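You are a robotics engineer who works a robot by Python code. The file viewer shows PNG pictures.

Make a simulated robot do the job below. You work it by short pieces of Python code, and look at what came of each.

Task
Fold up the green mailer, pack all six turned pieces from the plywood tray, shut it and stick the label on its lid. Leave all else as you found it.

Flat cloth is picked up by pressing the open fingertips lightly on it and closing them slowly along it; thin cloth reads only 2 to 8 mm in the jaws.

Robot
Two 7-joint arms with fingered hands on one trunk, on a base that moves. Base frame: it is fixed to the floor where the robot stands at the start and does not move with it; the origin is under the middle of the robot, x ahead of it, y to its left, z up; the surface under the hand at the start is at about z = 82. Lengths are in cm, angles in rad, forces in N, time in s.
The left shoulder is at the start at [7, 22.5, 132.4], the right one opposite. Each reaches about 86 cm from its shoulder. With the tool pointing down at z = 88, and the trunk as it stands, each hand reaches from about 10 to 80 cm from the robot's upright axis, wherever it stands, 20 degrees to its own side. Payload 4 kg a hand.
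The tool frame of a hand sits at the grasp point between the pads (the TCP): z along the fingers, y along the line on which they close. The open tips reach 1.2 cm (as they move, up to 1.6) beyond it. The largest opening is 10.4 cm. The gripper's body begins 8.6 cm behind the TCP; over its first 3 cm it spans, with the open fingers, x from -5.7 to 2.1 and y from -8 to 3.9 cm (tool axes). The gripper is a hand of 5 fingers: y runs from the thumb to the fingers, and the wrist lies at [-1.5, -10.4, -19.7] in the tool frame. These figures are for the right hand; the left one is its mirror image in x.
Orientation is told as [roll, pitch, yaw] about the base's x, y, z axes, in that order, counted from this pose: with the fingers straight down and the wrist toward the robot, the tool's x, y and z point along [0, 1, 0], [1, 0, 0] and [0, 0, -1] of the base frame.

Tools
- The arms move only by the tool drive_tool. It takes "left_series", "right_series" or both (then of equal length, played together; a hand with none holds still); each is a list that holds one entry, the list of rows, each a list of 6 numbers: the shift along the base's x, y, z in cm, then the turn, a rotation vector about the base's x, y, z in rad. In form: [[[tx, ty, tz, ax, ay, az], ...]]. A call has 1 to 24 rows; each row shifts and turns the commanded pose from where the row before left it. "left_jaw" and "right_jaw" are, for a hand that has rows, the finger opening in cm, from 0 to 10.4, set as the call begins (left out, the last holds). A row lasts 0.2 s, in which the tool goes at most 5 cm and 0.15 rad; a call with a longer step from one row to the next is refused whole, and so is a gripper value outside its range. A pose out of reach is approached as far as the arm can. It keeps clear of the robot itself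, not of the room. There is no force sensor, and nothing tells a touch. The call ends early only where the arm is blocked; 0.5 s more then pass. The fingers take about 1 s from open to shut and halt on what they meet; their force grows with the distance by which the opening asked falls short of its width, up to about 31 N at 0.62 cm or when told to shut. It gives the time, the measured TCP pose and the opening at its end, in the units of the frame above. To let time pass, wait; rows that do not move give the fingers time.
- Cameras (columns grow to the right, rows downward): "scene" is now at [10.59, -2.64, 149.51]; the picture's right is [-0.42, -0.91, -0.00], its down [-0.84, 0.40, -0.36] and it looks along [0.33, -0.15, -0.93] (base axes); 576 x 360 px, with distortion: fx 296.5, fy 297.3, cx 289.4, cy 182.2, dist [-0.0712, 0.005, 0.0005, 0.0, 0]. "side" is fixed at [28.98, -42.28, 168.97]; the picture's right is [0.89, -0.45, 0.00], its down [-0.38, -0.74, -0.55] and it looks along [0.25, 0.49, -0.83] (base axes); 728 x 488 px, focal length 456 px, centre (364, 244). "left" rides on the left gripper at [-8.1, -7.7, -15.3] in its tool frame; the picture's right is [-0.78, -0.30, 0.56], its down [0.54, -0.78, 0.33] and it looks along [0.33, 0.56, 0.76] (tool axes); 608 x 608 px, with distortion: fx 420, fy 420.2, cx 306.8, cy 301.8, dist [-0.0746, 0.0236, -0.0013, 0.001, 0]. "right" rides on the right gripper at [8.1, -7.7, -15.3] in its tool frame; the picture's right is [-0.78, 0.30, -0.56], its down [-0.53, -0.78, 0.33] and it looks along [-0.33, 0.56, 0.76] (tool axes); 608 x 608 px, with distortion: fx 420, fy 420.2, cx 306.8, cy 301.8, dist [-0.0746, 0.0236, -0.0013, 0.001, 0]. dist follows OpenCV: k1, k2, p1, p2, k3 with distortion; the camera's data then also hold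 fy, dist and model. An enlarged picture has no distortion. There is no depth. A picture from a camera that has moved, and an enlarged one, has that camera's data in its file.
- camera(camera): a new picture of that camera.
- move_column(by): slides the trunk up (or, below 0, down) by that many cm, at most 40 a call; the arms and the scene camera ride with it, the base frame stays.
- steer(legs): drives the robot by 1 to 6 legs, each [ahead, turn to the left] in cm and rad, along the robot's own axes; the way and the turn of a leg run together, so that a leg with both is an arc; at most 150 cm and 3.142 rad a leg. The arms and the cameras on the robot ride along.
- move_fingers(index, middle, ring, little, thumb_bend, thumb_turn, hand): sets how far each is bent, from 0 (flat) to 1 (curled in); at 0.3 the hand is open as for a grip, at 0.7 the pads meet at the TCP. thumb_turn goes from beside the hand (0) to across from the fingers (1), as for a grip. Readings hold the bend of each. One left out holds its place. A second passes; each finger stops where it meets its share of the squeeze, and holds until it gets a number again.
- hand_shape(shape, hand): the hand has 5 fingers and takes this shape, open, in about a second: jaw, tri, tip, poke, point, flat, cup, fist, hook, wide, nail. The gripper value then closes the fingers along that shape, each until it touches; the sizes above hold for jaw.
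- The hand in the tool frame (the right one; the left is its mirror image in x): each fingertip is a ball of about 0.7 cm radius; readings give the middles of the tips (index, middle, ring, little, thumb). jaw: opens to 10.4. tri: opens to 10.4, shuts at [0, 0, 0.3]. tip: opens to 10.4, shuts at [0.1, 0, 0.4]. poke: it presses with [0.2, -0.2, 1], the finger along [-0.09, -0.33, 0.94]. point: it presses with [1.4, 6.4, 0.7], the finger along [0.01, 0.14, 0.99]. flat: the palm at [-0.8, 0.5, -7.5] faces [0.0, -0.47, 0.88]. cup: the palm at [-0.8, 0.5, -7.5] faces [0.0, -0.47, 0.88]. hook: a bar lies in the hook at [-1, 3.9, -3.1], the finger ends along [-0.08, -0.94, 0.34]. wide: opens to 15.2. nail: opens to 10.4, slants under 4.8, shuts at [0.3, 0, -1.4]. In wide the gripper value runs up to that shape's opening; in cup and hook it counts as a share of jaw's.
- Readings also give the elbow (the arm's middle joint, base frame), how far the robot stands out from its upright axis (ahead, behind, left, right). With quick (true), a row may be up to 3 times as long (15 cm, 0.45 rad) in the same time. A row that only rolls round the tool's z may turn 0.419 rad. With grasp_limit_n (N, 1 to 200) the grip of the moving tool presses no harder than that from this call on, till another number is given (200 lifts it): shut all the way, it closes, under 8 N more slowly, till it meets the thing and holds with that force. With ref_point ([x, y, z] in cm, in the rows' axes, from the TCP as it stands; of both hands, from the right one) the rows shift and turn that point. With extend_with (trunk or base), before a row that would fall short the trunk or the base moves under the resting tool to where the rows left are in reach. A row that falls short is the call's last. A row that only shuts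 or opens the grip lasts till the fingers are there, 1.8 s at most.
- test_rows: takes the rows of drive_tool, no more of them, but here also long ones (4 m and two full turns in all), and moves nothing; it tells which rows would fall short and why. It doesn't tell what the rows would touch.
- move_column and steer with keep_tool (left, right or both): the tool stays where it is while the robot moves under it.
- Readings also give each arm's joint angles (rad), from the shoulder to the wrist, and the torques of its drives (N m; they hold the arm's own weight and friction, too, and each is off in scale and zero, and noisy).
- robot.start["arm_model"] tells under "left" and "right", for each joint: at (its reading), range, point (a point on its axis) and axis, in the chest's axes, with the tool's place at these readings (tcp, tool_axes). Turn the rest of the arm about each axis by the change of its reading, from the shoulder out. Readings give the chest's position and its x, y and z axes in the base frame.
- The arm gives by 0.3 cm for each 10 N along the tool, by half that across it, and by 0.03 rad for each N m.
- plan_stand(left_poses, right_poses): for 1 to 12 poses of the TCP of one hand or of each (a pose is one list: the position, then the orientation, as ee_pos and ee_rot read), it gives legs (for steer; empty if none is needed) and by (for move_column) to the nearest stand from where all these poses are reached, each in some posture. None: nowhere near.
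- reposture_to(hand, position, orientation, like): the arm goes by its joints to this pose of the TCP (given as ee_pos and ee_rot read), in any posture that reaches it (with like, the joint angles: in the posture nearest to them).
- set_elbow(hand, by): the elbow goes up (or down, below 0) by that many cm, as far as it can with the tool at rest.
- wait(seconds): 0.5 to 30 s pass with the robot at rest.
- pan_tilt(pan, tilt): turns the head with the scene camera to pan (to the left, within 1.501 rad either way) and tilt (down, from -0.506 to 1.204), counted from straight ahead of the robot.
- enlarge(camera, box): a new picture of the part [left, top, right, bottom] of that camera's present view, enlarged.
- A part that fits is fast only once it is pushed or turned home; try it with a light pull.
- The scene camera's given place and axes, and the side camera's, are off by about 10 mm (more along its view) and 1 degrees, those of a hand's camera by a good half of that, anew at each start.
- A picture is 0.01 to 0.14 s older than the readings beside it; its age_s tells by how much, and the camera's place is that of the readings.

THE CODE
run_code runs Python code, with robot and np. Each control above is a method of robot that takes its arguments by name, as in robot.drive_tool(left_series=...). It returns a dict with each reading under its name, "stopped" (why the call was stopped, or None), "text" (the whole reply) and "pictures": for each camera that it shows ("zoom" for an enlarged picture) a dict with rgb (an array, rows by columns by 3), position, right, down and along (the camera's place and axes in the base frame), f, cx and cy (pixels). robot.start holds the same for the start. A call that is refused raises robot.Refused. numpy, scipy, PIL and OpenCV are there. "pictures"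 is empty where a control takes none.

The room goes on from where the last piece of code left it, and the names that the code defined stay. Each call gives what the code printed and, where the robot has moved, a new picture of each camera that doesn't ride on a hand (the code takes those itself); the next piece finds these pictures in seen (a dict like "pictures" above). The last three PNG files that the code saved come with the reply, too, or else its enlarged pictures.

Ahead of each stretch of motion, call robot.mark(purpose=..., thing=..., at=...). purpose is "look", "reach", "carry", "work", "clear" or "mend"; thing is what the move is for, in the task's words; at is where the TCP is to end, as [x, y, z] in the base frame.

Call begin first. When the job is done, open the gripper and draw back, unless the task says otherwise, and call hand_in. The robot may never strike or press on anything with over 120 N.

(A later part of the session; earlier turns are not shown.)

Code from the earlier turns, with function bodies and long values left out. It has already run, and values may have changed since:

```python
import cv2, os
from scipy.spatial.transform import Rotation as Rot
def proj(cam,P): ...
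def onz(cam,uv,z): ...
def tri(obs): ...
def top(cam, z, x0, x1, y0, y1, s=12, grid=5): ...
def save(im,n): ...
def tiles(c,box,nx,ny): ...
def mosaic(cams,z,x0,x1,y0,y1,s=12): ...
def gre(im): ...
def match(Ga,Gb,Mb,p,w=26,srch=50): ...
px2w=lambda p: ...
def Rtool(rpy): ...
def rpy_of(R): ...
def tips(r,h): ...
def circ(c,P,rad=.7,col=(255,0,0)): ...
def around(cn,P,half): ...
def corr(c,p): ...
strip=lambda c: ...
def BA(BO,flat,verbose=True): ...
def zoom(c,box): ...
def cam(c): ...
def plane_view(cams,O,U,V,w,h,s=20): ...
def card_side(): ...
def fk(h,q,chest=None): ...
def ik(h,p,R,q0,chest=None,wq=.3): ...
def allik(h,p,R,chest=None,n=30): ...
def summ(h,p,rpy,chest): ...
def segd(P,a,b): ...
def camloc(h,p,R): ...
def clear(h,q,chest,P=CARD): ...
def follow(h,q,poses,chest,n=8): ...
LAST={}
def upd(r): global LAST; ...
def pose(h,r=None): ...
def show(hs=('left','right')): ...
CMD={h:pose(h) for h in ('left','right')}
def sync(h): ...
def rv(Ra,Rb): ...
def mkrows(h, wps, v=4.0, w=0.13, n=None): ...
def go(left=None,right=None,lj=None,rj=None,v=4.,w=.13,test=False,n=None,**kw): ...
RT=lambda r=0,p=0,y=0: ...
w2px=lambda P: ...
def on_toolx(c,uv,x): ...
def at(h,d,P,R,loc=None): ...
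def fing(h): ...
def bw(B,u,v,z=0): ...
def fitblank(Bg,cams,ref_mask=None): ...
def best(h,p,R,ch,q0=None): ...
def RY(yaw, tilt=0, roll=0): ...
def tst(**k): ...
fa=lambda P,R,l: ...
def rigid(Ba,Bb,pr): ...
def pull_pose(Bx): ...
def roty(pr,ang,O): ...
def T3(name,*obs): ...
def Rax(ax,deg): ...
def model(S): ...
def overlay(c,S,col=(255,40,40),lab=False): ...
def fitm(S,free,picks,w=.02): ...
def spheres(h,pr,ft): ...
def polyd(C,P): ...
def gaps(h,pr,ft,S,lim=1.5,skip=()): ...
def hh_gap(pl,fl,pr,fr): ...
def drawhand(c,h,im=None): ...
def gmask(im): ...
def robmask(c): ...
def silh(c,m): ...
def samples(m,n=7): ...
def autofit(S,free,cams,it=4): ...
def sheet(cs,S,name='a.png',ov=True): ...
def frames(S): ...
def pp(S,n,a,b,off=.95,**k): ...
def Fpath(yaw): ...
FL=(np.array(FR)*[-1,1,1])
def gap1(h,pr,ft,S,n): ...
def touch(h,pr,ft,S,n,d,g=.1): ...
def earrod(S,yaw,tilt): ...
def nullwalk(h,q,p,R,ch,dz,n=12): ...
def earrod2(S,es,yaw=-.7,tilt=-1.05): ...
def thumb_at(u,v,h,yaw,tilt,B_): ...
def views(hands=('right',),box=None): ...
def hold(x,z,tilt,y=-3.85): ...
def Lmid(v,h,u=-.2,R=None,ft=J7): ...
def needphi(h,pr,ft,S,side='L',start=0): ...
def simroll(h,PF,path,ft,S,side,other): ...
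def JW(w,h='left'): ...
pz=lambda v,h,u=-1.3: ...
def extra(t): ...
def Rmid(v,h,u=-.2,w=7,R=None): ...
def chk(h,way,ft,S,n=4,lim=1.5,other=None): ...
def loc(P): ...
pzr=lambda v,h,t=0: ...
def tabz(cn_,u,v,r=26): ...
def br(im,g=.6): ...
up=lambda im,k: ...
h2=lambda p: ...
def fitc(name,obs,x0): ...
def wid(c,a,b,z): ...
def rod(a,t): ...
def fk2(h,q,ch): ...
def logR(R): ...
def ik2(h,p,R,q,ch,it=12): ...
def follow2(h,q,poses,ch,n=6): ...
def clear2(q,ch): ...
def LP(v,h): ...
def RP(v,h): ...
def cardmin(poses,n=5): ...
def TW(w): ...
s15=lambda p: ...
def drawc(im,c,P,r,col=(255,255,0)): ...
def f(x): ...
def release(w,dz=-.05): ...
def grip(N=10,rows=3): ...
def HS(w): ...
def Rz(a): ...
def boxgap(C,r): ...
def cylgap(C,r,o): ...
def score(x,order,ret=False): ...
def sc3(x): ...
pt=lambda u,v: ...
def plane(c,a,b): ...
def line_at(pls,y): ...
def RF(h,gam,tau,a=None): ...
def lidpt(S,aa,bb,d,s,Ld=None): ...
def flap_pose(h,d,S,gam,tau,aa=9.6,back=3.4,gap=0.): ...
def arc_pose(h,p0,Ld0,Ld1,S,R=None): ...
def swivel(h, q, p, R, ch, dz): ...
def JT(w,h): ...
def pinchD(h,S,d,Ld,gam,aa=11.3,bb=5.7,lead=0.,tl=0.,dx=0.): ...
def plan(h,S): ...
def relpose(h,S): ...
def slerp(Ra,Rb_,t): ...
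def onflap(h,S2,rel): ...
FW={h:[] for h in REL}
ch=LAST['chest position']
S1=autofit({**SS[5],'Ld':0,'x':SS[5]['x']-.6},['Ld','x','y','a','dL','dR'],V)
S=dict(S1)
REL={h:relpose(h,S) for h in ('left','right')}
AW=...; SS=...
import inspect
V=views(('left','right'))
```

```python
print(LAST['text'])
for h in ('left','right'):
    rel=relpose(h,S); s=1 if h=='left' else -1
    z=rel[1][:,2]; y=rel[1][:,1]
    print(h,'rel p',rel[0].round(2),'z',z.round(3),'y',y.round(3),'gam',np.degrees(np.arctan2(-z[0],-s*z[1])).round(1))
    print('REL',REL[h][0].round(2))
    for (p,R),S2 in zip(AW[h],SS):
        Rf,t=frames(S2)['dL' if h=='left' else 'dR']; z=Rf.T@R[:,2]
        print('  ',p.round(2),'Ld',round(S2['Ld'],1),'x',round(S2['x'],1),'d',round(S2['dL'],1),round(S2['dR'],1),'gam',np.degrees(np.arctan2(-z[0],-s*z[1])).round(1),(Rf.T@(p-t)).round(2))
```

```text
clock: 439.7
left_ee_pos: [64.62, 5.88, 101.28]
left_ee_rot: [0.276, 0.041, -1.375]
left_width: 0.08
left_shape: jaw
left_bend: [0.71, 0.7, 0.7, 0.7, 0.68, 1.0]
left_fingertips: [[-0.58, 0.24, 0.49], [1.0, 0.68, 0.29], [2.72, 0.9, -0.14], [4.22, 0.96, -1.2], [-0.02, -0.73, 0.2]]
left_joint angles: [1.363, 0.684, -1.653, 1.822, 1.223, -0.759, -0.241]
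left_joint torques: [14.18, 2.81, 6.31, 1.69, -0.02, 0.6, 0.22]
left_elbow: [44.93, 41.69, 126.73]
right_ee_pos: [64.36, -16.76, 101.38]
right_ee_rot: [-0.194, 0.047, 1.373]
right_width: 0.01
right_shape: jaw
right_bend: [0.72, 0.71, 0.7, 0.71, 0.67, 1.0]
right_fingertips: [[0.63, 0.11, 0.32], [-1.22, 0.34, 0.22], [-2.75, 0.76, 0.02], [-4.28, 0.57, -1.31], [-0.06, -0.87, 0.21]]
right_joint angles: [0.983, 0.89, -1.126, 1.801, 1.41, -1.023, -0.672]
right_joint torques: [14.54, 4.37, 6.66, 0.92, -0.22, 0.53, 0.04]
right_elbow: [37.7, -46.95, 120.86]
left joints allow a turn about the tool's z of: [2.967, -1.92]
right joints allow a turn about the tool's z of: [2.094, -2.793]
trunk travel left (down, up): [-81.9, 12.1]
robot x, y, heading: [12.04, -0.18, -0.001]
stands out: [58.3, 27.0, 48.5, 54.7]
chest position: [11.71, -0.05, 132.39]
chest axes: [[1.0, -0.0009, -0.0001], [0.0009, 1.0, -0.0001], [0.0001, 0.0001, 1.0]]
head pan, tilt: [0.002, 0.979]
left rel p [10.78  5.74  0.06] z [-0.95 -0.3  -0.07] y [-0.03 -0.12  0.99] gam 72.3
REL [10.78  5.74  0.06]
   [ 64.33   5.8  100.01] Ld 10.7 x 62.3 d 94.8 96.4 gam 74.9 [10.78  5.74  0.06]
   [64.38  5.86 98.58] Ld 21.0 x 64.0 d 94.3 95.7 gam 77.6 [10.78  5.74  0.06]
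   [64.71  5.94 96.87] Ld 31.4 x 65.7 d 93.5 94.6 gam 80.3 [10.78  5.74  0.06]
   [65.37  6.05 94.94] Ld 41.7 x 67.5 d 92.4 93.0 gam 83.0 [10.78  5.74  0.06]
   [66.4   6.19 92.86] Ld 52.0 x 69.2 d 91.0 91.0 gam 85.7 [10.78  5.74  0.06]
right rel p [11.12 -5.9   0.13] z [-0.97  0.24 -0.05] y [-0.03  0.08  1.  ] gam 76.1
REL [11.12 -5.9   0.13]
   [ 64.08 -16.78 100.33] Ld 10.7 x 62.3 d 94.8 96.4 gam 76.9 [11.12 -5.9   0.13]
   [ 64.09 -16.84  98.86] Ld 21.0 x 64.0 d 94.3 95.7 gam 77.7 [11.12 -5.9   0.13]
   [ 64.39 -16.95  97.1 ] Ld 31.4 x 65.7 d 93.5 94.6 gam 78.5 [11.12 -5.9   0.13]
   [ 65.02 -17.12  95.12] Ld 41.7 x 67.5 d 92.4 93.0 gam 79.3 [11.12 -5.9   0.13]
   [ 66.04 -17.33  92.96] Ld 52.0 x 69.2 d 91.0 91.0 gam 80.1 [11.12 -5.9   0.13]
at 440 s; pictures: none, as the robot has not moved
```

```python
def arc(gl,gr,Ldf=52,xf=69.2,df=91.5,N=6):
    out={'left':[],'right':[]}; ss=[]
    for t in np.linspace(0,1,N+1)[1:]:
        S2={**S,'Ld':S['Ld']+(Ldf-S['Ld'])*t,'x':S['x']+(xf-S['x'])*t,'dL':S['dL']+(df-S['dL'])*t*t,'dR':S['dR']+(df-S['dR'])*t*t}; ss.append(S2)
        for h,g,g0,s in (('left',gl,72.3,1),('right',gr,76.1,-1)):
            p,R=REL[h]; ang=np.radians((g-g0)*t)*s
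            out[h].append(onflap(h,S2,(p,rod(np.array([0,0,1.]),-ang)@R)))
    return out,ss
ch=LAST['chest position']
for gl in (72.3,76,80):
    A_,ss=arc(gl,78)
    Rf,t=frames(ss[-1])['dL']; z=Rf.T@A_['left'][-1][1][:,2]
    print('gl',gl,np.degrees(np.arctan2(-z[0],-z[1])).round(1),cardmin(A_['left']))
    q=follow2('left',np.array(LAST['left_joint angles']),A_['left'],ch,5)[-1][0]
    print(' elbow',fk2('left',q,ch)[2][3].round(1))
    for ez in (118,122,126):
        q2,e,a=swivel('left',q,*A_['left'][-1],ch,ez); print('  ',ez,q2.round(2),round(e,2),round(float(clear2(q2,ch)),1))
    print(gaps('left',A_['left'][-1],tips(LAST,'left'),ss[-1],lim=2))
Rf,t=frames(ss[-1])['dR']; z=Rf.T@A_['right'][-1][1][:,2]; print(np.degrees(np.arctan2(-z[0],z[1])))
print(gaps('right',A_['right'][-1],tips(LAST,'right'),ss[-1],lim=2))
print(follow2('right',np.array(LAST['right_joint angles']),A_['right'],ch,5)[-1])
```

```text
gl 72.3 72.3 (-4.3, array([ 0.57,  0.67, -1.34,  1.79, -0.72, -0.51,  0.34]), np.float64(0.02))
 elbow [ 33.7  41.5 109.9]
   118 [ 1.05  0.64 -1.97  1.79 -0.8  -0.8   0.82] 0.0 6.0
   122 [ 1.25  0.54 -2.24  1.79 -0.77 -0.94  1.01] 0.0 8.4
   126 [ 1.42  0.39 -2.51  1.79 -0.7  -1.1   1.21] 0.02 10.6
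{'Ld': ('f3', -0.8), 'T': ('f3', -0.3), 'dL': ('f3', -0.8)}
gl 76 76.0 (-3.2, array([ 0.62,  0.69, -1.37,  1.8 , -0.57, -0.52,  0.28]), np.float64(0.03))
 elbow [ 34.6  41.8 110.9]
   118 [ 1.04  0.66 -1.91  1.8  -0.7  -0.73  0.75] 0.0 6.1
   122 [ 1.24  0.58 -2.18  1.8  -0.7  -0.86  0.96] 0.0 8.6
   126 [ 1.41  0.44 -2.44  1.8  -0.67 -0.99  1.17] 0.0 10.7
{'Ld': ('f3', -0.8), 'T': ('f3', -0.3), 'dL': ('f3', -0.8)}
gl 80 80.0 (-1.7, array([ 0.68,  0.7 , -1.41,  1.82, -0.41, -0.53,  0.22]), np.float64(0.02))
 elbow [ 35.7  42.1 112. ]
   118 [ 1.03  0.68 -1.85  1.82 -0.57 -0.67  0.66] 0.0 6.2
   122 [ 1.23  0.61 -2.12  1.82 -0.61 -0.77  0.9 ] 0.0 8.8
   126 [ 1.4   0.49 -2.37  1.82 -0.62 -0.89  1.12] 0.0 10.9
{'Ld': ('f3', -0.8), 'T': ('f3', -0.4), 'dL': ('f3', -0.7)}
78.03144086421956
{'floor': ('thb', 1.7), 'T': ('f3', 1.6), 'dR': ('f3', -0.3), 'SR': ('thb', 1.7), 'table': ('tip3', -100.7)}
(array([ 0.26,  0.86, -0.85,  1.85,  0.11, -0.21, -0.51]), np.float64(7.178007096715047e-05), np.float64(9.923756342326815e-06))
at 440 s; pictures: none, as the robot has not moved
```

```python
FT=lambda h:np.array(LAST[h+'_fingertips'])
for h in ('left','right'): print(h,'now',gaps(h,pose(h),FT(h),S,lim=2))
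for gl in (72.3,76,80):
    A_,ss=arc(gl,76.1)
    print(gl,gaps('left',A_['left'][-1],FT('left'),ss[-1],lim=2.5))
print(gaps('right',A_['right'][-1],FT('right'),ss[-1],lim=2.5))
for q,e,a in follow2('right',np.array(LAST['right_joint angles']),A_['right'],ch,1): print(q.round(2),fk2('right',q,ch)[2][3].round(1))
A_,ss=arc(75,76.1)
for q,e,a in follow2('left',np.array(LAST['left_joint angles']),A_['left'],ch,1): print(q.round(2),fk2('left',q,ch)[2][3].round(1),round(float(clear2(q,ch)),1))
tst(left=A_['left'],right=A_['right'])
```

```text
left now {'Ld': ('f3', 1.0), 'T': ('f3', 1.2), 'dL': ('tip0', -0.6)}
right now {'Ld': ('f3', 0.8), 'T': ('f3', 1.1), 'dR': ('tip0', -0.5)}
72.3 {'Ld': ('tip3', 1.2), 'T': ('f3', 1.5), 'dL': ('tip0', -0.5), 'eFL': ('tip0', 2.1), 'SL': ('tip4', 1.9), 'pL': ('tip0', 1.6), 'iL': ('tip0', 1.6)}
76 {'Ld': ('f3', 0.9), 'T': ('f3', 1.2), 'dL': ('tip0', -0.5), 'eFL': ('tip0', 2.0), 'SL': ('tip0', 1.9), 'pL': ('tip0', 1.5), 'iL': ('tip0', 1.5)}
80 {'Ld': ('f3', 0.7), 'T': ('f3', 0.9), 'dL': ('tip0', -0.5), 'eFL': ('tip0', 2.0), 'SL': ('tip0', 1.9), 'pL': ('tip0', 1.5), 'iL': ('tip0', 1.5)}
{'Ld': ('f3', 1.1), 'T': ('f3', 1.4), 'dR': ('tip0', -0.5), 'eFR': ('tip0', 2.0), 'SR': ('tip0', 2.0), 'pR': ('tip0', 1.7), 'iR': ('tip0', 1.7)}
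[ 0.91  0.95 -1.13  1.91  1.24 -0.87 -0.64] [ 35.6 -48.3 120.3]
[ 0.82  0.99 -1.14  1.97  1.04 -0.72 -0.59] [ 33.7 -49.1 119.7]
[ 0.72  1.01 -1.13  2.    0.79 -0.59 -0.53] [ 31.9 -49.4 118.5]
[ 0.57  0.99 -1.08  1.99  0.51 -0.46 -0.46] [ 30.  -49.2 116.5]
[ 0.4   0.94 -0.98  1.94  0.23 -0.33 -0.42] [ 27.8 -48.2 113.8]
[ 0.24  0.85 -0.84  1.84 -0.01 -0.19 -0.43] [ 25.4 -46.3 110.4]
[ 1.31  0.71 -1.67  1.9   0.92 -0.71 -0.08] [ 44.   42.5 125.4] 13.3
[ 1.21  0.73 -1.66  1.96  0.61 -0.7   0.04] [ 42.9  43.  123.2] 11.2
[ 1.09  0.74 -1.62  1.98  0.31 -0.69  0.12] [ 41.3  43.3 120.4] 8.3
[ 0.94  0.74 -1.57  1.96  0.01 -0.66  0.18] [ 39.5  43.3 117.3] 4.8
[ 0.79  0.72 -1.5   1.9  -0.29 -0.61  0.24] [ 37.3  42.8 114.2] 1.1
[ 0.64  0.69 -1.4   1.8  -0.62 -0.54  0.33] [ 34.9  41.9 111.1] -2.9
['every row is in reach']
at 440 s; pictures: scene, side
```

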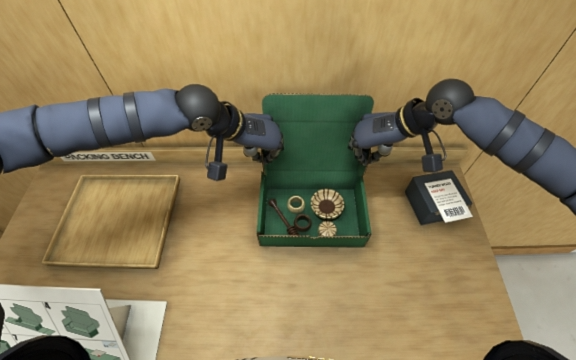

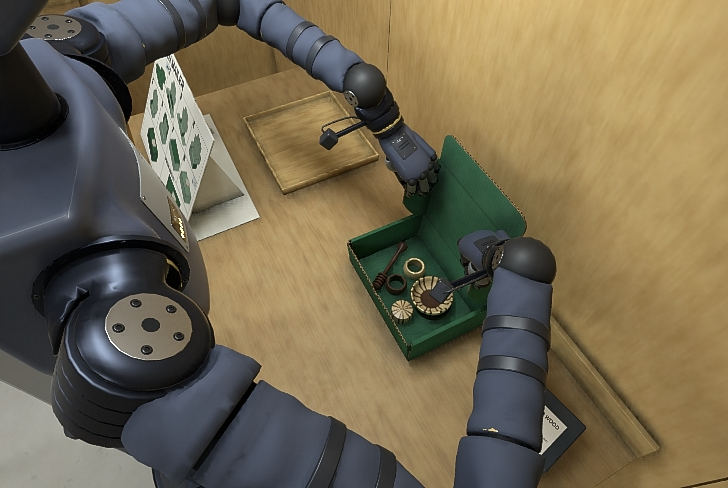

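```python
AW,SS=arc(75,76.1)
robot.mark(purpose='work',thing='green mailer lid (bring it forward, dust flaps inside the walls)',at=[float(x) for x in AW['right'][2][0]])
go(left=AW['left'][:3],right=AW['right'][:3],v=1.2,w=.05)
print(LAST['left_elbow'],LAST['left_joint angles'],LAST['right_joint angles'])
V=views(('left','right')); S1=autofit(SS[2],['x','y','a','K','Ld','T','dL','dR','pitch'],V); sheet(V,S1)
print(clear2(np.array(LAST['left_joint angles']),LAST['chest position']))
```

```text
left at [64.38  5.89 97.87] [ 0.69 -0.04 -1.39] err [-0.15  0.01  0.11] [ 0.01 -0.01 -0.  ] w 0.05
right at [ 63.88 -16.89  98.16] [-0.64 -0.04  1.39] err [-0.3  -0.01  0.14] [-0.  0. -0.] w 0.02
[41.12, 43.39, 119.95] [1.066, 0.745, -1.593, 1.984, 0.316, -0.698, 0.093] [0.698, 1.004, -1.115, 2.011, 0.785, -0.602, -0.529]
{'x': 64.46, 'y': -5.62, 'a': -0.014, 'K': 84.6, 'Ld': 28.6, 'T': 1.1, 'dL': 90.8, 'dR': 96.6, 'pitch': -0.3} n 392 med 0.07
7.892665858780457
at 442 s; pictures: scene, side, a.png, h_a.png
```

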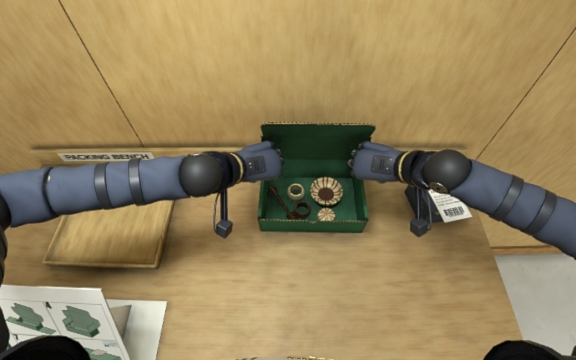

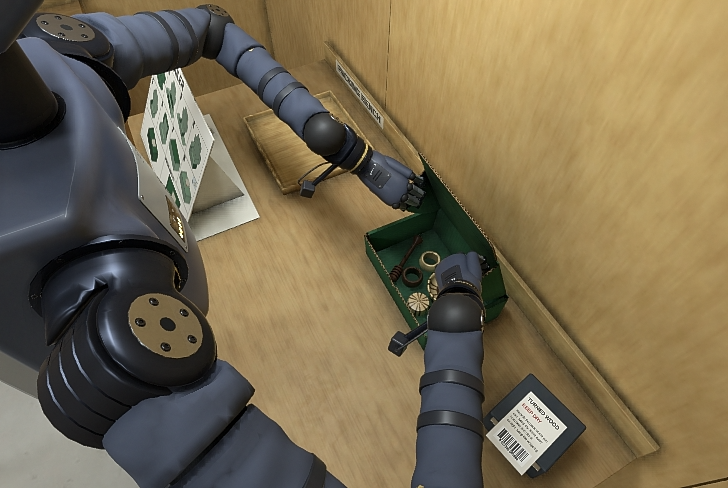

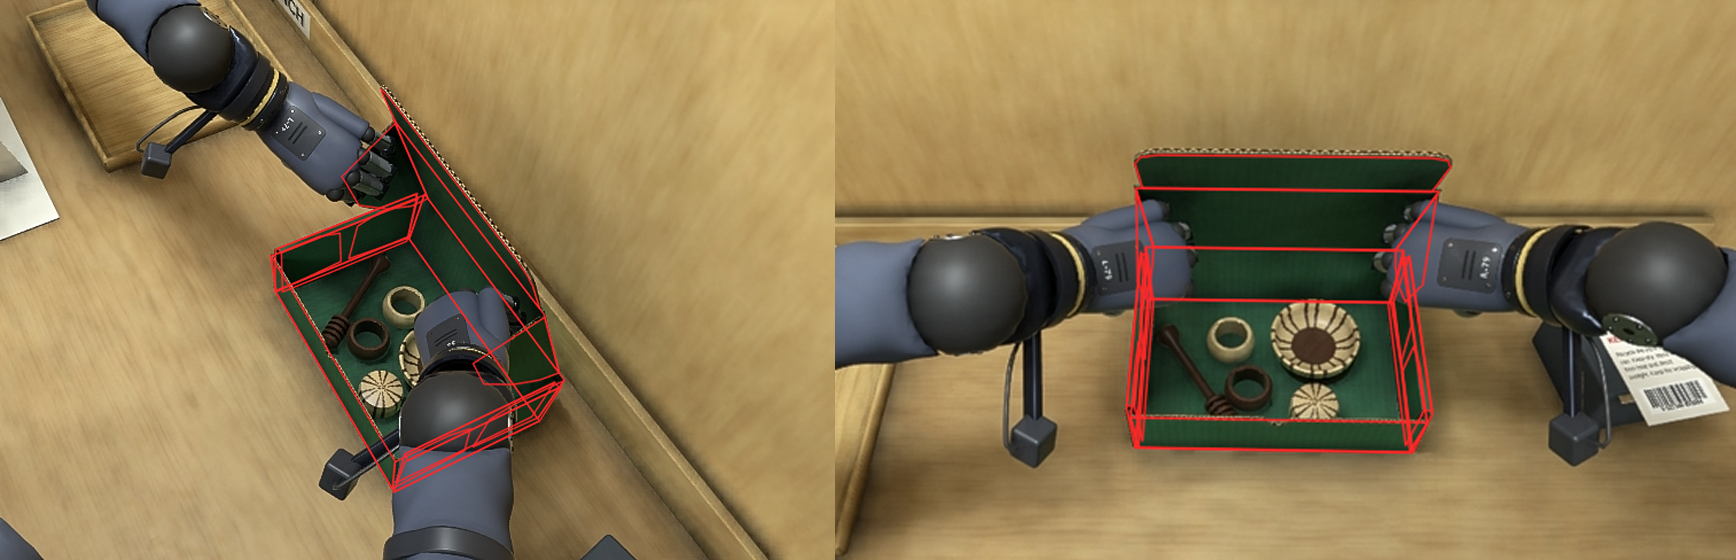

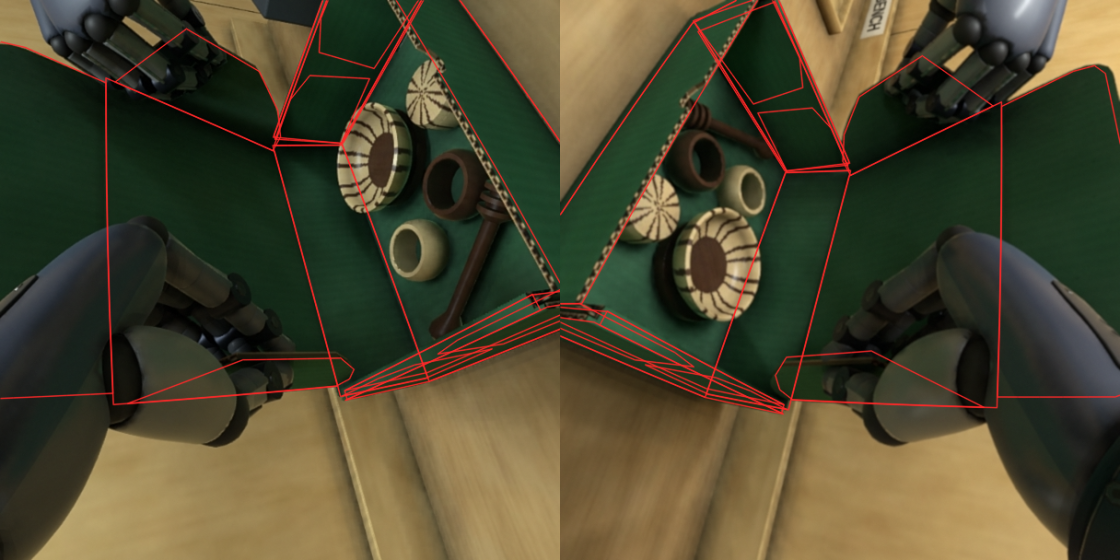

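```python
robot.mark(purpose='work',thing='green mailer lid (bring it forward, dust flaps inside the walls)',at=[float(x) for x in AW['right'][-1][0]])
r=upd(robot.set_elbow(hand='left',by=8)); print(r.get('stopped'),LAST['left_elbow'],LAST['left_joint angles'],pose('left')[0],CMD['left'][0])
ch=LAST['chest position']
cl=[]
for q,e,a in follow2('left',np.array(LAST['left_joint angles']),AW['left'][3:],ch,1): cl.append(float(clear2(q,ch))); print(q.round(2),fk2('left',q,ch)[2][3].round(1),round(cl[-1],1))
if min(cl)>4 and np.linalg.norm(pose('left')[0]-CMD['left'][0])<.5:
    # the TCP aims are sent as shifts from the commanded pose
    go(left=AW['left'][3:],right=AW['right'][3:],v=1.0,w=.045)
    print(LAST['left_elbow'],LAST['left_joint angles'],LAST['right_joint angles'])
    V=views(('left','right')); S1=autofit(SS[-1],['x','y','a','K','Ld','T','dL','dR','pitch'],V); sheet(V,S1)
    print(clear2(np.array(LAST['left_joint angles']),LAST['chest position']))
```

```text
None [45.05, 41.4, 128.09] [1.428, 0.674, -2.04, 1.981, 0.106, -0.63, 0.579] [64.43  5.86 97.88] [64.53  5.88 97.76]
[ 1.27  0.69 -1.97  1.95 -0.17 -0.68  0.62] [ 43.8  42.  124. ] 10.4
[ 1.12  0.69 -1.92  1.89 -0.45 -0.71  0.66] [ 42.4  41.9 120.5] 7.7
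[ 0.99  0.67 -1.87  1.79 -0.74 -0.72  0.74] [ 41.1  41.3 117.4] 5.4
left at [66.4   6.11 93.05] [ 1.12 -0.08 -1.46] err [-0.04 -0.04  0.19] [ 0.01 -0.01 -0.01] w 0.0
right at [ 65.69 -17.23  93.05] [-1.09 -0.05  1.48] err [-0.3   0.03  0.09] [-0.01  0.    0.  ] w 0.01
[41.4, 41.58, 117.57] [1.014, 0.67, -1.892, 1.803, -0.735, -0.728, 0.744] [0.223, 0.84, -0.822, 1.841, 0.054, -0.194, -0.513]
{'x': 69.12, 'y': -5.59, 'a': -0.013, 'K': 85.7, 'Ld': 51.4, 'T': 0.2, 'dL': 86.5, 'dR': 88.5, 'pitch': 1.1} n 361 med 0.08
5.5683919266945825
at 446 s; pictures: scene, side, a.png, h_a.png
```

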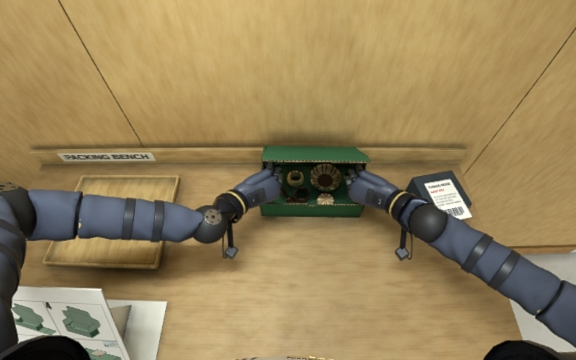

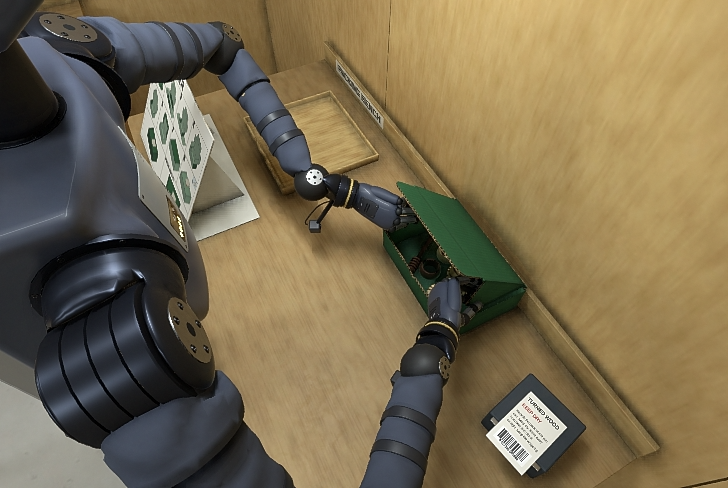

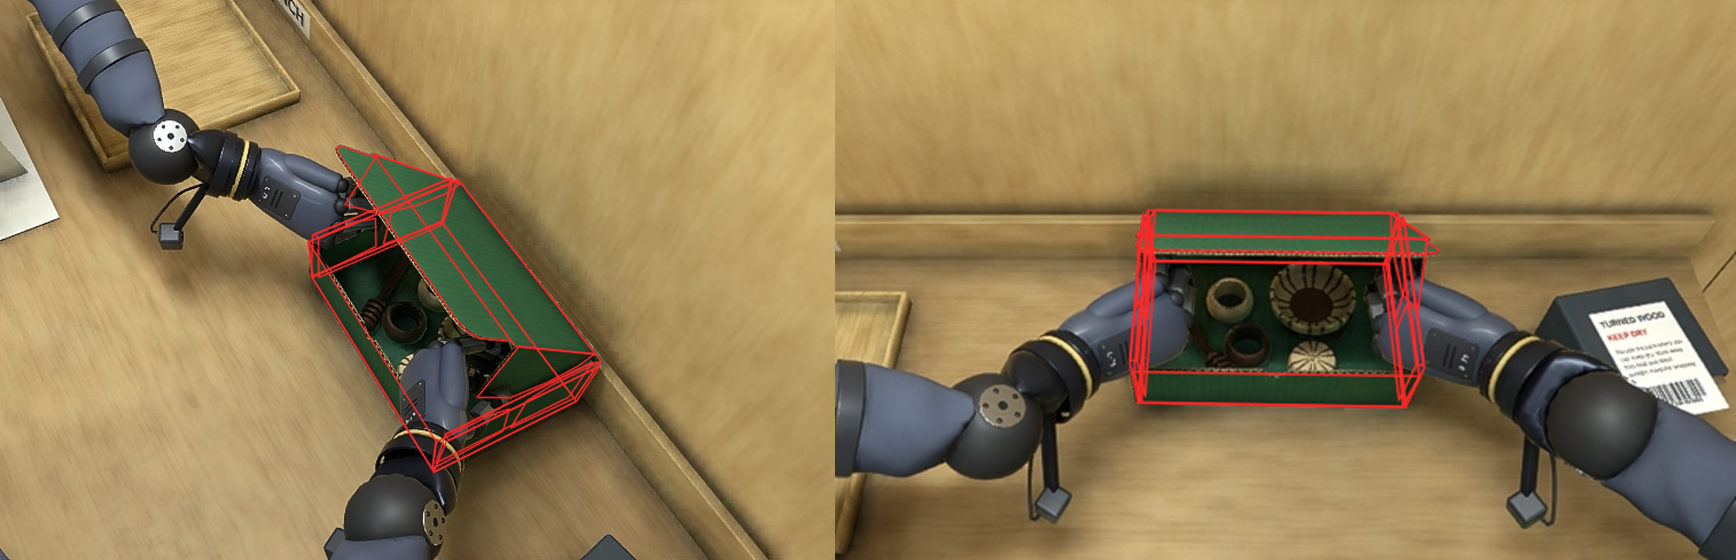

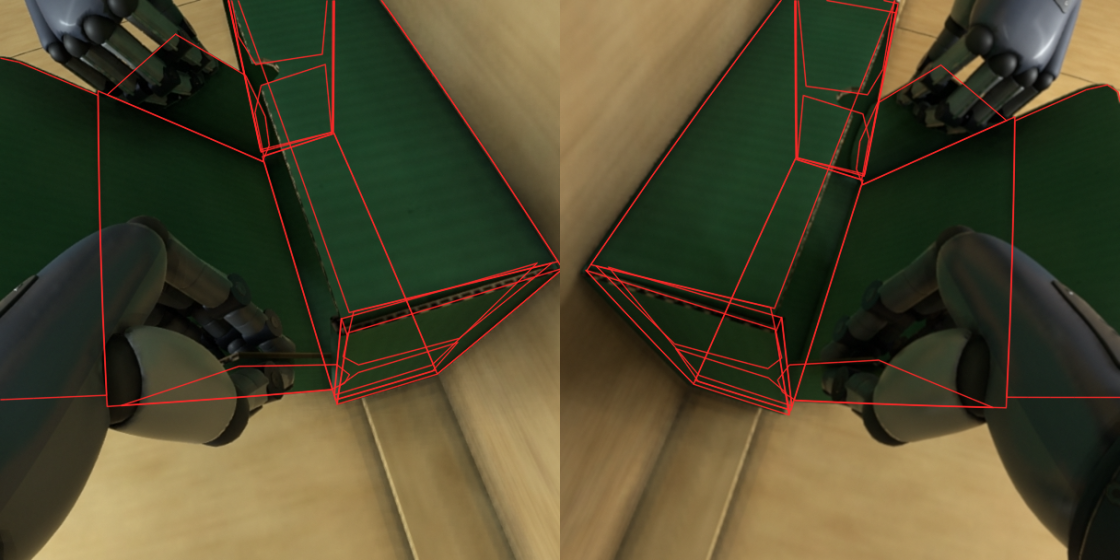

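```python
S=S1
def zat(cn,P,half):
    c=cam(cn); u=proj(c,np.array([P]))[0]; return zoom(cn,[u[0]-half,u[1]-half,u[0]+half,u[1]+half])
fl=frames(S)['floor']; W_=lambda u,v,h: fl[1]+fl[0]@np.array([u,v,h])
zs=[zat('side',W_(3,-12.4,8),35),zat('left',W_(3,12.3,8),70),zat('right',W_(3,-12.3,8),70)]
def gam_(im,g=.55): return (255*(im/255.)**g).astype(np.uint8)
save(np.hstack([cv2.resize(gam_(z['rgb']),(600,600),interpolation=cv2.INTER_AREA) for z in zs]),'a.png')
```

```text
at 446 s; pictures: a.png
```

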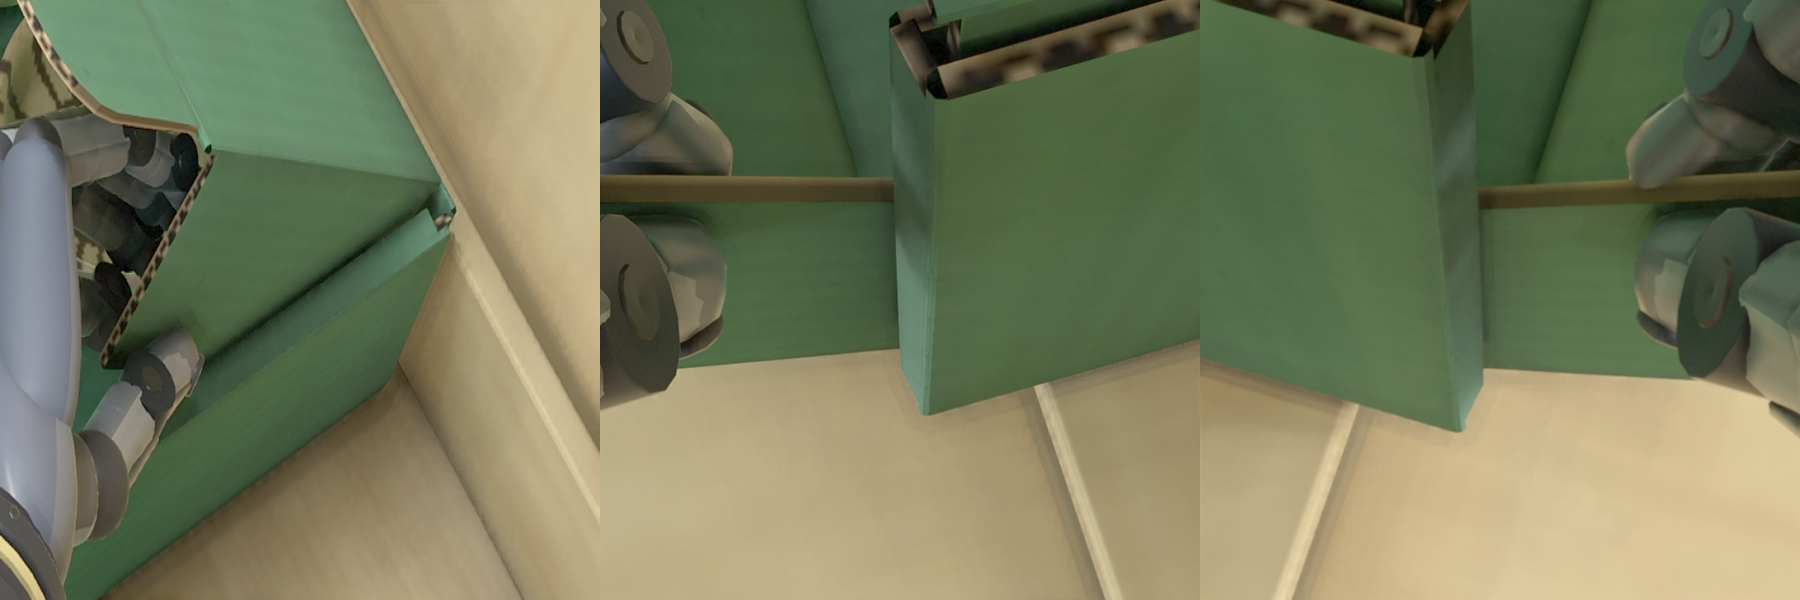

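```python
S=dict(S1); S['pitch']=0.3; S['dL']=91; S['dR']=91
print(JT(9,'right'),JT(2.6,'right'),FL,sep='\n')
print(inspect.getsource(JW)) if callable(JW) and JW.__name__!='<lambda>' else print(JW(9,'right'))
```

```text
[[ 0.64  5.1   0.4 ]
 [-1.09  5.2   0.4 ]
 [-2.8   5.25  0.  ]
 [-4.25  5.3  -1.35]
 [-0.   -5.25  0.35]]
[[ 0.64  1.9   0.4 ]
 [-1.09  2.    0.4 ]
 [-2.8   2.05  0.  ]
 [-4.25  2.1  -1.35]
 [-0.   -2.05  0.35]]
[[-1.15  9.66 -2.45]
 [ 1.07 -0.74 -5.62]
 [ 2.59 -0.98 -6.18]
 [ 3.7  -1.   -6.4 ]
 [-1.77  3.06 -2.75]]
at 446 s; pictures: none, as the robot has not moved
```

```python
from scipy.optimize import minimize
Rl,tl_=frames(S)['Ld']; Adir=Rl[:,0]; print('A',Adir.round(3),'hinge',tl_.round(2),'tuck hinge',frames(S)['T'][1].round(2))
def tuckpose(S,s,v,tilt,w=9,off=.87,**k):
    P=pp(S,'T',s,v,off,**k); return fa(P,RY(S['a'],tilt),JT(w,'right')[1])
def ming(h,pr,ft,M,skip=()):
    C,r,nm=spheres(h,pr,ft); return min(float((polyd(C,P)-r-.1).min()) for n,P in M.items() if n not in skip)
def Rint(Ra,Rb,t): return Rot.from_rotvec(rv(Ra,Rb)*t).as_matrix()@Ra
M=model(S); M={k:M[k] for k in ('F','Ld','T','dL','dR','pR','pL','SR','SL')}
goalR=tuckpose(S,5.2,-2,.35,w=8,off=1.0)
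print(goalR[0],gaps('right',goalR,JT(8,'right'),S,lim=2.5),hh_gap(pose('left'),FT('left'),goalR,JT(8,'right')))
p0,R0r=CMD['right']
for d in (0,3,6,8):
    print(d,gaps('right',(p0+Adir*d,R0r),JT(2.6,'right'),S,lim=1.6))
print(np.linalg.norm(rv(R0r,goalR[1])))
```

```text
A [-0.74  0.01  0.68] hinge [78.31 -5.71 90.08] tuck hinge [ 65.98  -5.55 101.41]
[ 58.25  -6.36 104.41] {'T': ('tip0', 0.1)} ('f3', 'tip0', 10.1)
0 {'Ld': ('tip3', 1.4), 'dR': ('tip4', 1.1)}
3 {'Ld': ('tip3', 1.4), 'T': ('tip3', 1.4), 'dR': ('tip4', 1.1)}
6 {'T': ('tip3', 1.4)}
8 {'T': ('tip3', 1.3)}
1.6056071154750244
at 446 s; pictures: none, as the robot has not moved
```

```python
nT=-frames(S)['T'][0][:,2]; print(nT)
P1=(p0+Adir*5.5,R0r); P4=(goalR[0]+nT*1.6+np.array([0,0,.5]),goalR[1])
def pathR(x):
    return [P1,(x[0:3],Rint(R0r,goalR[1],.25)),(x[3:6],Rint(R0r,goalR[1],.55)),(x[6:9],Rint(R0r,goalR[1],.85)),P4]
WS=[(2.6,2.6),(2.6,2.6),(2.6,8),(8,8)]
def costR(x,pr=False):
    W=pathR(x); c=0
    for i in range(4):
        (a,Ra),(b,Rb)=W[i],W[i+1]; c+=np.sum((b-a)**2)*.02
        for t in (.25,.5,.75,1.):
            for w in set(WS[i]):
                g=ming('right',(a+(b-a)*t,Rint(Ra,Rb,t)),JT(w,'right'),M)
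                lim=1.3 if (i==0 and t<.6) or i==3 else 1.8
                c+=5*max(0,lim-g)**2
                if pr: print(i,t,w,round(g,1),end=' | ')
    return c
x0=np.r_[P1[0]+Adir*5+[0,-3,0],55,-18,107,56,-11,108.]
res=minimize(costR,x0,method='Powell',options=dict(maxfev=500,xtol=.1,ftol=.01)); print(res.x.round(1),res.fun); costR(res.x,True)
WR=pathR(res.x)+[goalR]
for q,e,a in follow2('right',np.array(LAST['right_joint angles']),WR,ch,6)[5::6]: print(q.round(2),round(e,2),fk2('right',q,ch)[2][3].round(1))
tst(right=WR)
```

```text
[ 0.67 -0.01  0.74]
[ 56.3 -19.   99.8  55.1 -14.8 106.3  55.5 -10.6 107.2] 3.1763867125943315
0 0.25 2.6 1.4 | 0 0.5 2.6 1.4 | 0 0.75 2.6 1.8 | 0 1.0 2.6 2.6 | 1 0.25 2.6 1.9 | 1 0.5 2.6 1.8 | 1 0.75 2.6 2.2 | 1 1.0 2.6 2.8 | 2 0.25 8 1.8 | 2 0.25 2.6 2.8 | 2 0.5 8 1.8 | 2 0.5 2.6 2.7 | 2 0.75 8 1.8 | 2 0.75 2.6 2.7 | 2 1.0 8 1.8 | 2 1.0 2.6 2.7 | 3 0.25 8 1.3 | 3 0.5 8 1.3 | 3 0.75 8 1.7 | 3 1.0 8 2.1 | [ 0.09  0.91 -0.72  2.05  0.02 -0.29 -0.48] 0.01 [ 22.2 -47.9 111.7]
[-0.29  0.8  -0.37  2.31 -0.05 -0.48 -0.25] 0.0 [ 13.8 -45.8 109.7]
[-0.17  0.4  -0.39  2.46 -0.12 -0.99 -0.12] 1.69 [ 15.2 -34.7 102.1]
[-0.11 -0.05 -0.45  2.46 -0.4  -1.34  0.02] 0.36 [ 17.  -20.2  99.8]
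[-0.02 -0.25 -0.45  2.27 -0.53 -1.36  0.18] 0.0 [ 19.8 -13.6 100.9]
[-0.08 -0.22 -0.47  2.28 -0.54 -1.31  0.21] 0.0 [ 17.8 -14.4 100.7]
['right hand would fall short: row 3, 4 (row 3: joint 4 at its end (1 is at the shoulder); short by 0.7 cm and 0.035 rad; another posture of the arm reaches the last pose; with extend_with the robot looks for a place from which the rows are in reach)']
at 446 s; pictures: scene, side
```

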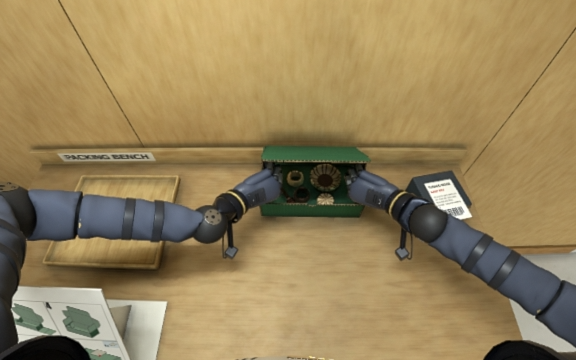

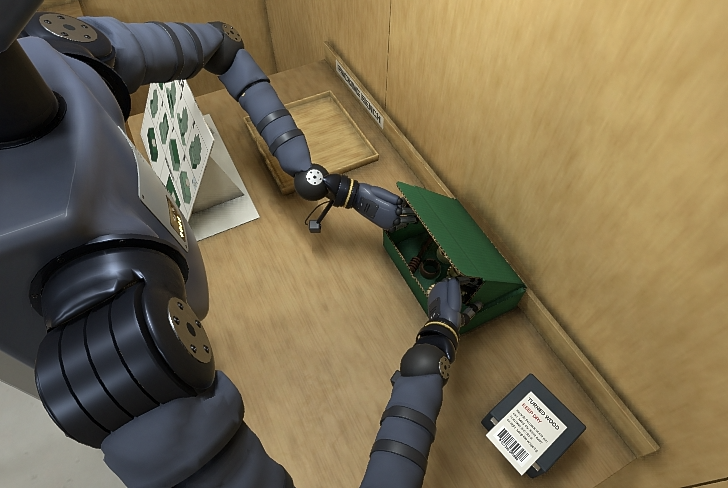

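```python
def RT(r,a=None,yaw=0):
    a=S['a'] if a is None else a; r=np.radians(r); y=np.array([0,1.,0]); z=np.array([np.sin(r),0,-np.cos(r)])
    return Rz(a+yaw)@np.c_[np.cross(y,z),y,z]
FTR=JT(2.6,'right')
def tuckpose(S,s,v,r,off=.87,**k): return fa(pp(S,'T',s,v,off,**k),RT(r),FTR[0])
goalR=tuckpose(S,5.2,-1.,22,off=1.0)
print(goalR[0],gaps('right',goalR,FTR,S,lim=2.5),hh_gap(pose('left'),FT('left'),goalR,FTR),np.linalg.norm(rv(R0r,goalR[1])))
P4=(goalR[0]+nT*1.4+np.array([-.3,0,.6]),goalR[1])
def pathR(x): return [P1,(x[0:3],Rint(R0r,goalR[1],.3)),(x[3:6],Rint(R0r,goalR[1],.6)),(x[6:9],Rint(R0r,goalR[1],.85)),P4]
WS=[(2.6,2.6)]*4
x0=np.r_[P1[0]+Adir*5+[0,-3,0],57,-16,105,59,-11,108.]
res=minimize(costR,x0,method='Powell',options=dict(maxfev=700,xtol=.1,ftol=.01)); print(res.x.round(1),res.fun); costR(res.x,True)
WR=pathR(res.x)+[goalR]
FOLD=[]
for Ld,T,s,r in ((55,0,5.2,22),(57,15,5.2,26),(57,30,5.1,33),(57,50,5,45),(57,70,4.8,56),(57,85,4.6,64),(57,97,4.5,70),(66,97,4.3,74),(74,95,4,78)):
    pr=tuckpose(S,s,-1.,r,Ld=Ld,T=T); FOLD.append(pr); print(Ld,T,pr[0].round(1),gaps('right',pr,FTR,{**S,'Ld':Ld,'T':T},lim=1.5))
print()
for q,e,a in follow2('right',np.array(LAST['right_joint angles']),WR+FOLD,ch,6)[5::6]: print(q.round(2),round(e,2),fk2('right',q,ch)[2][3].round(1))
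tst(right=WR+FOLD)
```

```text
[ 63.21  -8.42 106.26] {'T': ('tip0', 0.2)} ('f3', 'f1', 10.2) 0.7185150626179747
[ 56.6 -14.9 100.   55.  -12.7 104.9  59.5 -10.6 109.7] 3.020511553984195
0 0.25 2.6 1.5 | 0 0.5 2.6 1.7 | 0 0.75 2.6 1.9 | 0 1.0 2.6 2.2 | 1 0.25 2.6 1.8 | 1 0.5 2.6 1.8 | 1 0.75 2.6 2.3 | 1 1.0 2.6 2.5 | 2 0.25 2.6 1.8 | 2 0.5 2.6 1.8 | 2 0.75 2.6 1.9 | 2 1.0 2.6 2.4 | 3 0.25 2.6 1.6 | 3 0.5 2.6 1.3 | 3 0.75 2.6 1.4 | 3 1.0 2.6 1.8 | 55 0 [ 62.2  -8.4 105.2] {'T': ('tip0', 0.1)}
57 15 [ 60.8  -8.4 103.5] {'T': ('tip0', 0.1)}
57 30 [ 60.3  -8.4 102.3] {'T': ('tip0', 0.1)}
57 50 [ 60.   -8.4 100.6] {'T': ('tip0', 0.1)}
57 70 [60.4 -8.4 99. ] {'T': ('tip0', 0.1)}
57 85 [61.1 -8.4 98.1] {'T': ('tip0', 0.1)}
57 97 [61.7 -8.4 97.4] {'Ld': ('tip2', 1.4), 'T': ('tip0', 0.1)}
66 97 [60.9 -8.4 95. ] {'Ld': ('tip2', 1.0), 'T': ('tip0', 0.1)}
74 95 [60.4 -8.4 92.9] {'Ld': ('tip2', 0.8), 'T': ('tip0', 0.1)}

[ 0.09  0.91 -0.72  2.05  0.02 -0.29 -0.48] 0.01 [ 22.2 -47.9 111.7]
[ 0.24  1.05 -0.85  2.29  0.29 -0.56 -0.46] 0.0 [ 24.3 -50.4 115.7]
[ 0.54  1.04 -0.91  2.39  0.73 -0.85 -0.5 ] 0.0 [ 29.1 -50.2 117.8]
[ 0.85  0.86 -0.9   2.19  1.14 -1.1  -0.58] 0.0 [ 36.5 -46.7 118.7]
[ 0.93  0.71 -0.94  1.93  1.24 -1.15 -0.69] 0.02 [ 40.2 -42.9 118. ]
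[ 0.89  0.72 -0.95  1.95  1.21 -1.12 -0.69] 0.0 [ 39.5 -43.2 117.3]
[ 0.86  0.74 -0.96  1.98  1.18 -1.1  -0.67] 0.0 [ 38.8 -43.6 116.9]
[ 0.79  0.77 -0.98  2.06  1.06 -1.03 -0.65] 0.01 [ 37.  -44.4 115.9]
[ 0.7   0.8  -0.99  2.12  0.88 -0.93 -0.62] 0.01 [ 35.1 -45.2 114.9]
[ 0.54  0.82 -0.99  2.18  0.54 -0.79 -0.6 ] 0.0 [ 31.7 -45.6 112.8]
[ 0.37  0.8  -0.96  2.15  0.22 -0.63 -0.59] 0.0 [ 28.5 -45.  110.4]
[ 0.24  0.75 -0.9   2.1   0.   -0.5  -0.59] 0.02 [ 26.  -44.  108.5]
[ 0.15  0.7  -0.84  2.04 -0.15 -0.39 -0.6 ] 0.01 [ 24.  -42.7 106.9]
[ 0.02  0.62 -0.75  1.96 -0.3  -0.25 -0.62] 0.02 [ 20.6 -40.7 105. ]
[-0.09  0.52 -0.65  1.87 -0.42 -0.09 -0.66] 0.02 [ 17.6 -38.  103.5]
['every row is in reach']
at 446 s; pictures: scene, side
```

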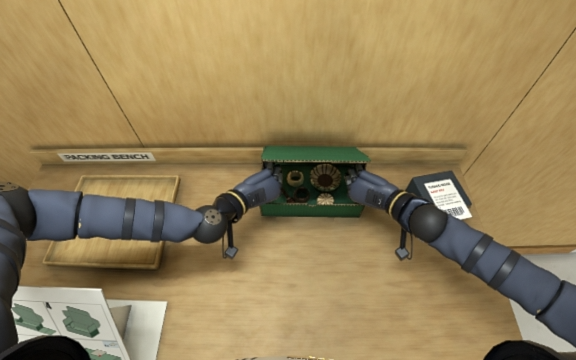

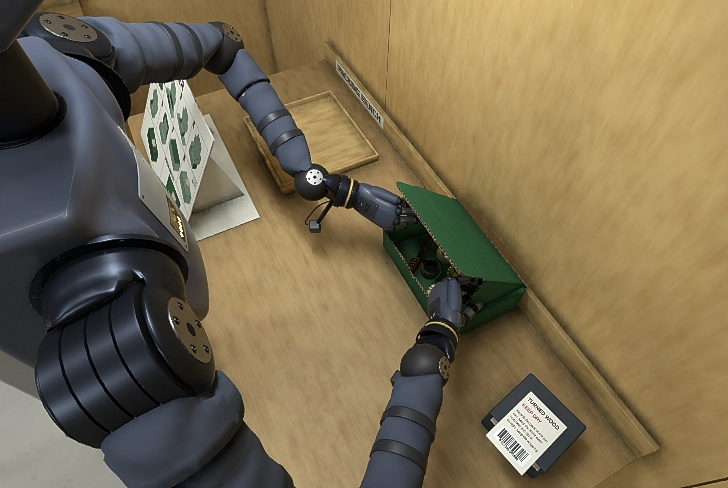

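```python
robot.mark(purpose='clear',thing='right dust flap of the green mailer',at=[float(x) for x in P1[0]])
go(right=[(p0+np.array([0,-.1,0]),R0r)],rj=2.6,n=2)
print(LAST['right_fingertips'])
robot.mark(purpose='reach',thing='tuck flap of the green mailer lid',at=[float(x) for x in P4[0]])
if LAST['right_width']>2:
    go(right=WR[:-1],v=2.2,w=.1)
    V=views(('left','right')); S1=autofit(S,['x','y','a','K','Ld','T','dR','pitch'],V); sheet(V,S1)
    print(LAST['right_fingertips'],gaps('right',pose('right'),FT('right'),S1,lim=3))
```

```text
right at [ 65.8  -17.55  92.84] [-1.09 -0.06  1.47] err [-0.19 -0.19 -0.12] [-0.  0. -0.] w 2.49
[[0.57, 1.97, 0.42], [-1.01, 2.01, 0.37], [-2.84, 2.04, 0.06], [-4.23, 2.28, -1.24], [-0.01, -2.16, 0.35]]
right at [ 63.74  -8.56 107.91] [-0.38 -0.    1.56] err [-0.12 -0.13  0.02] [ 0.  0. -0.] w 2.49
{'x': 69.41, 'y': -5.03, 'a': 0.019, 'K': 87.0, 'Ld': 50.5, 'T': 0.2, 'dR': 92.1, 'pitch': 0.4} n 329 med 0.12
[[0.57, 1.97, 0.42], [-1.01, 2.01, 0.37], [-2.84, 2.04, 0.06], [-4.23, 2.28, -1.24], [-0.01, -2.16, 0.35]] {'T': ('tip0', 1.9)}
at 451 s; pictures: scene, side, a.png, h_a.png
```

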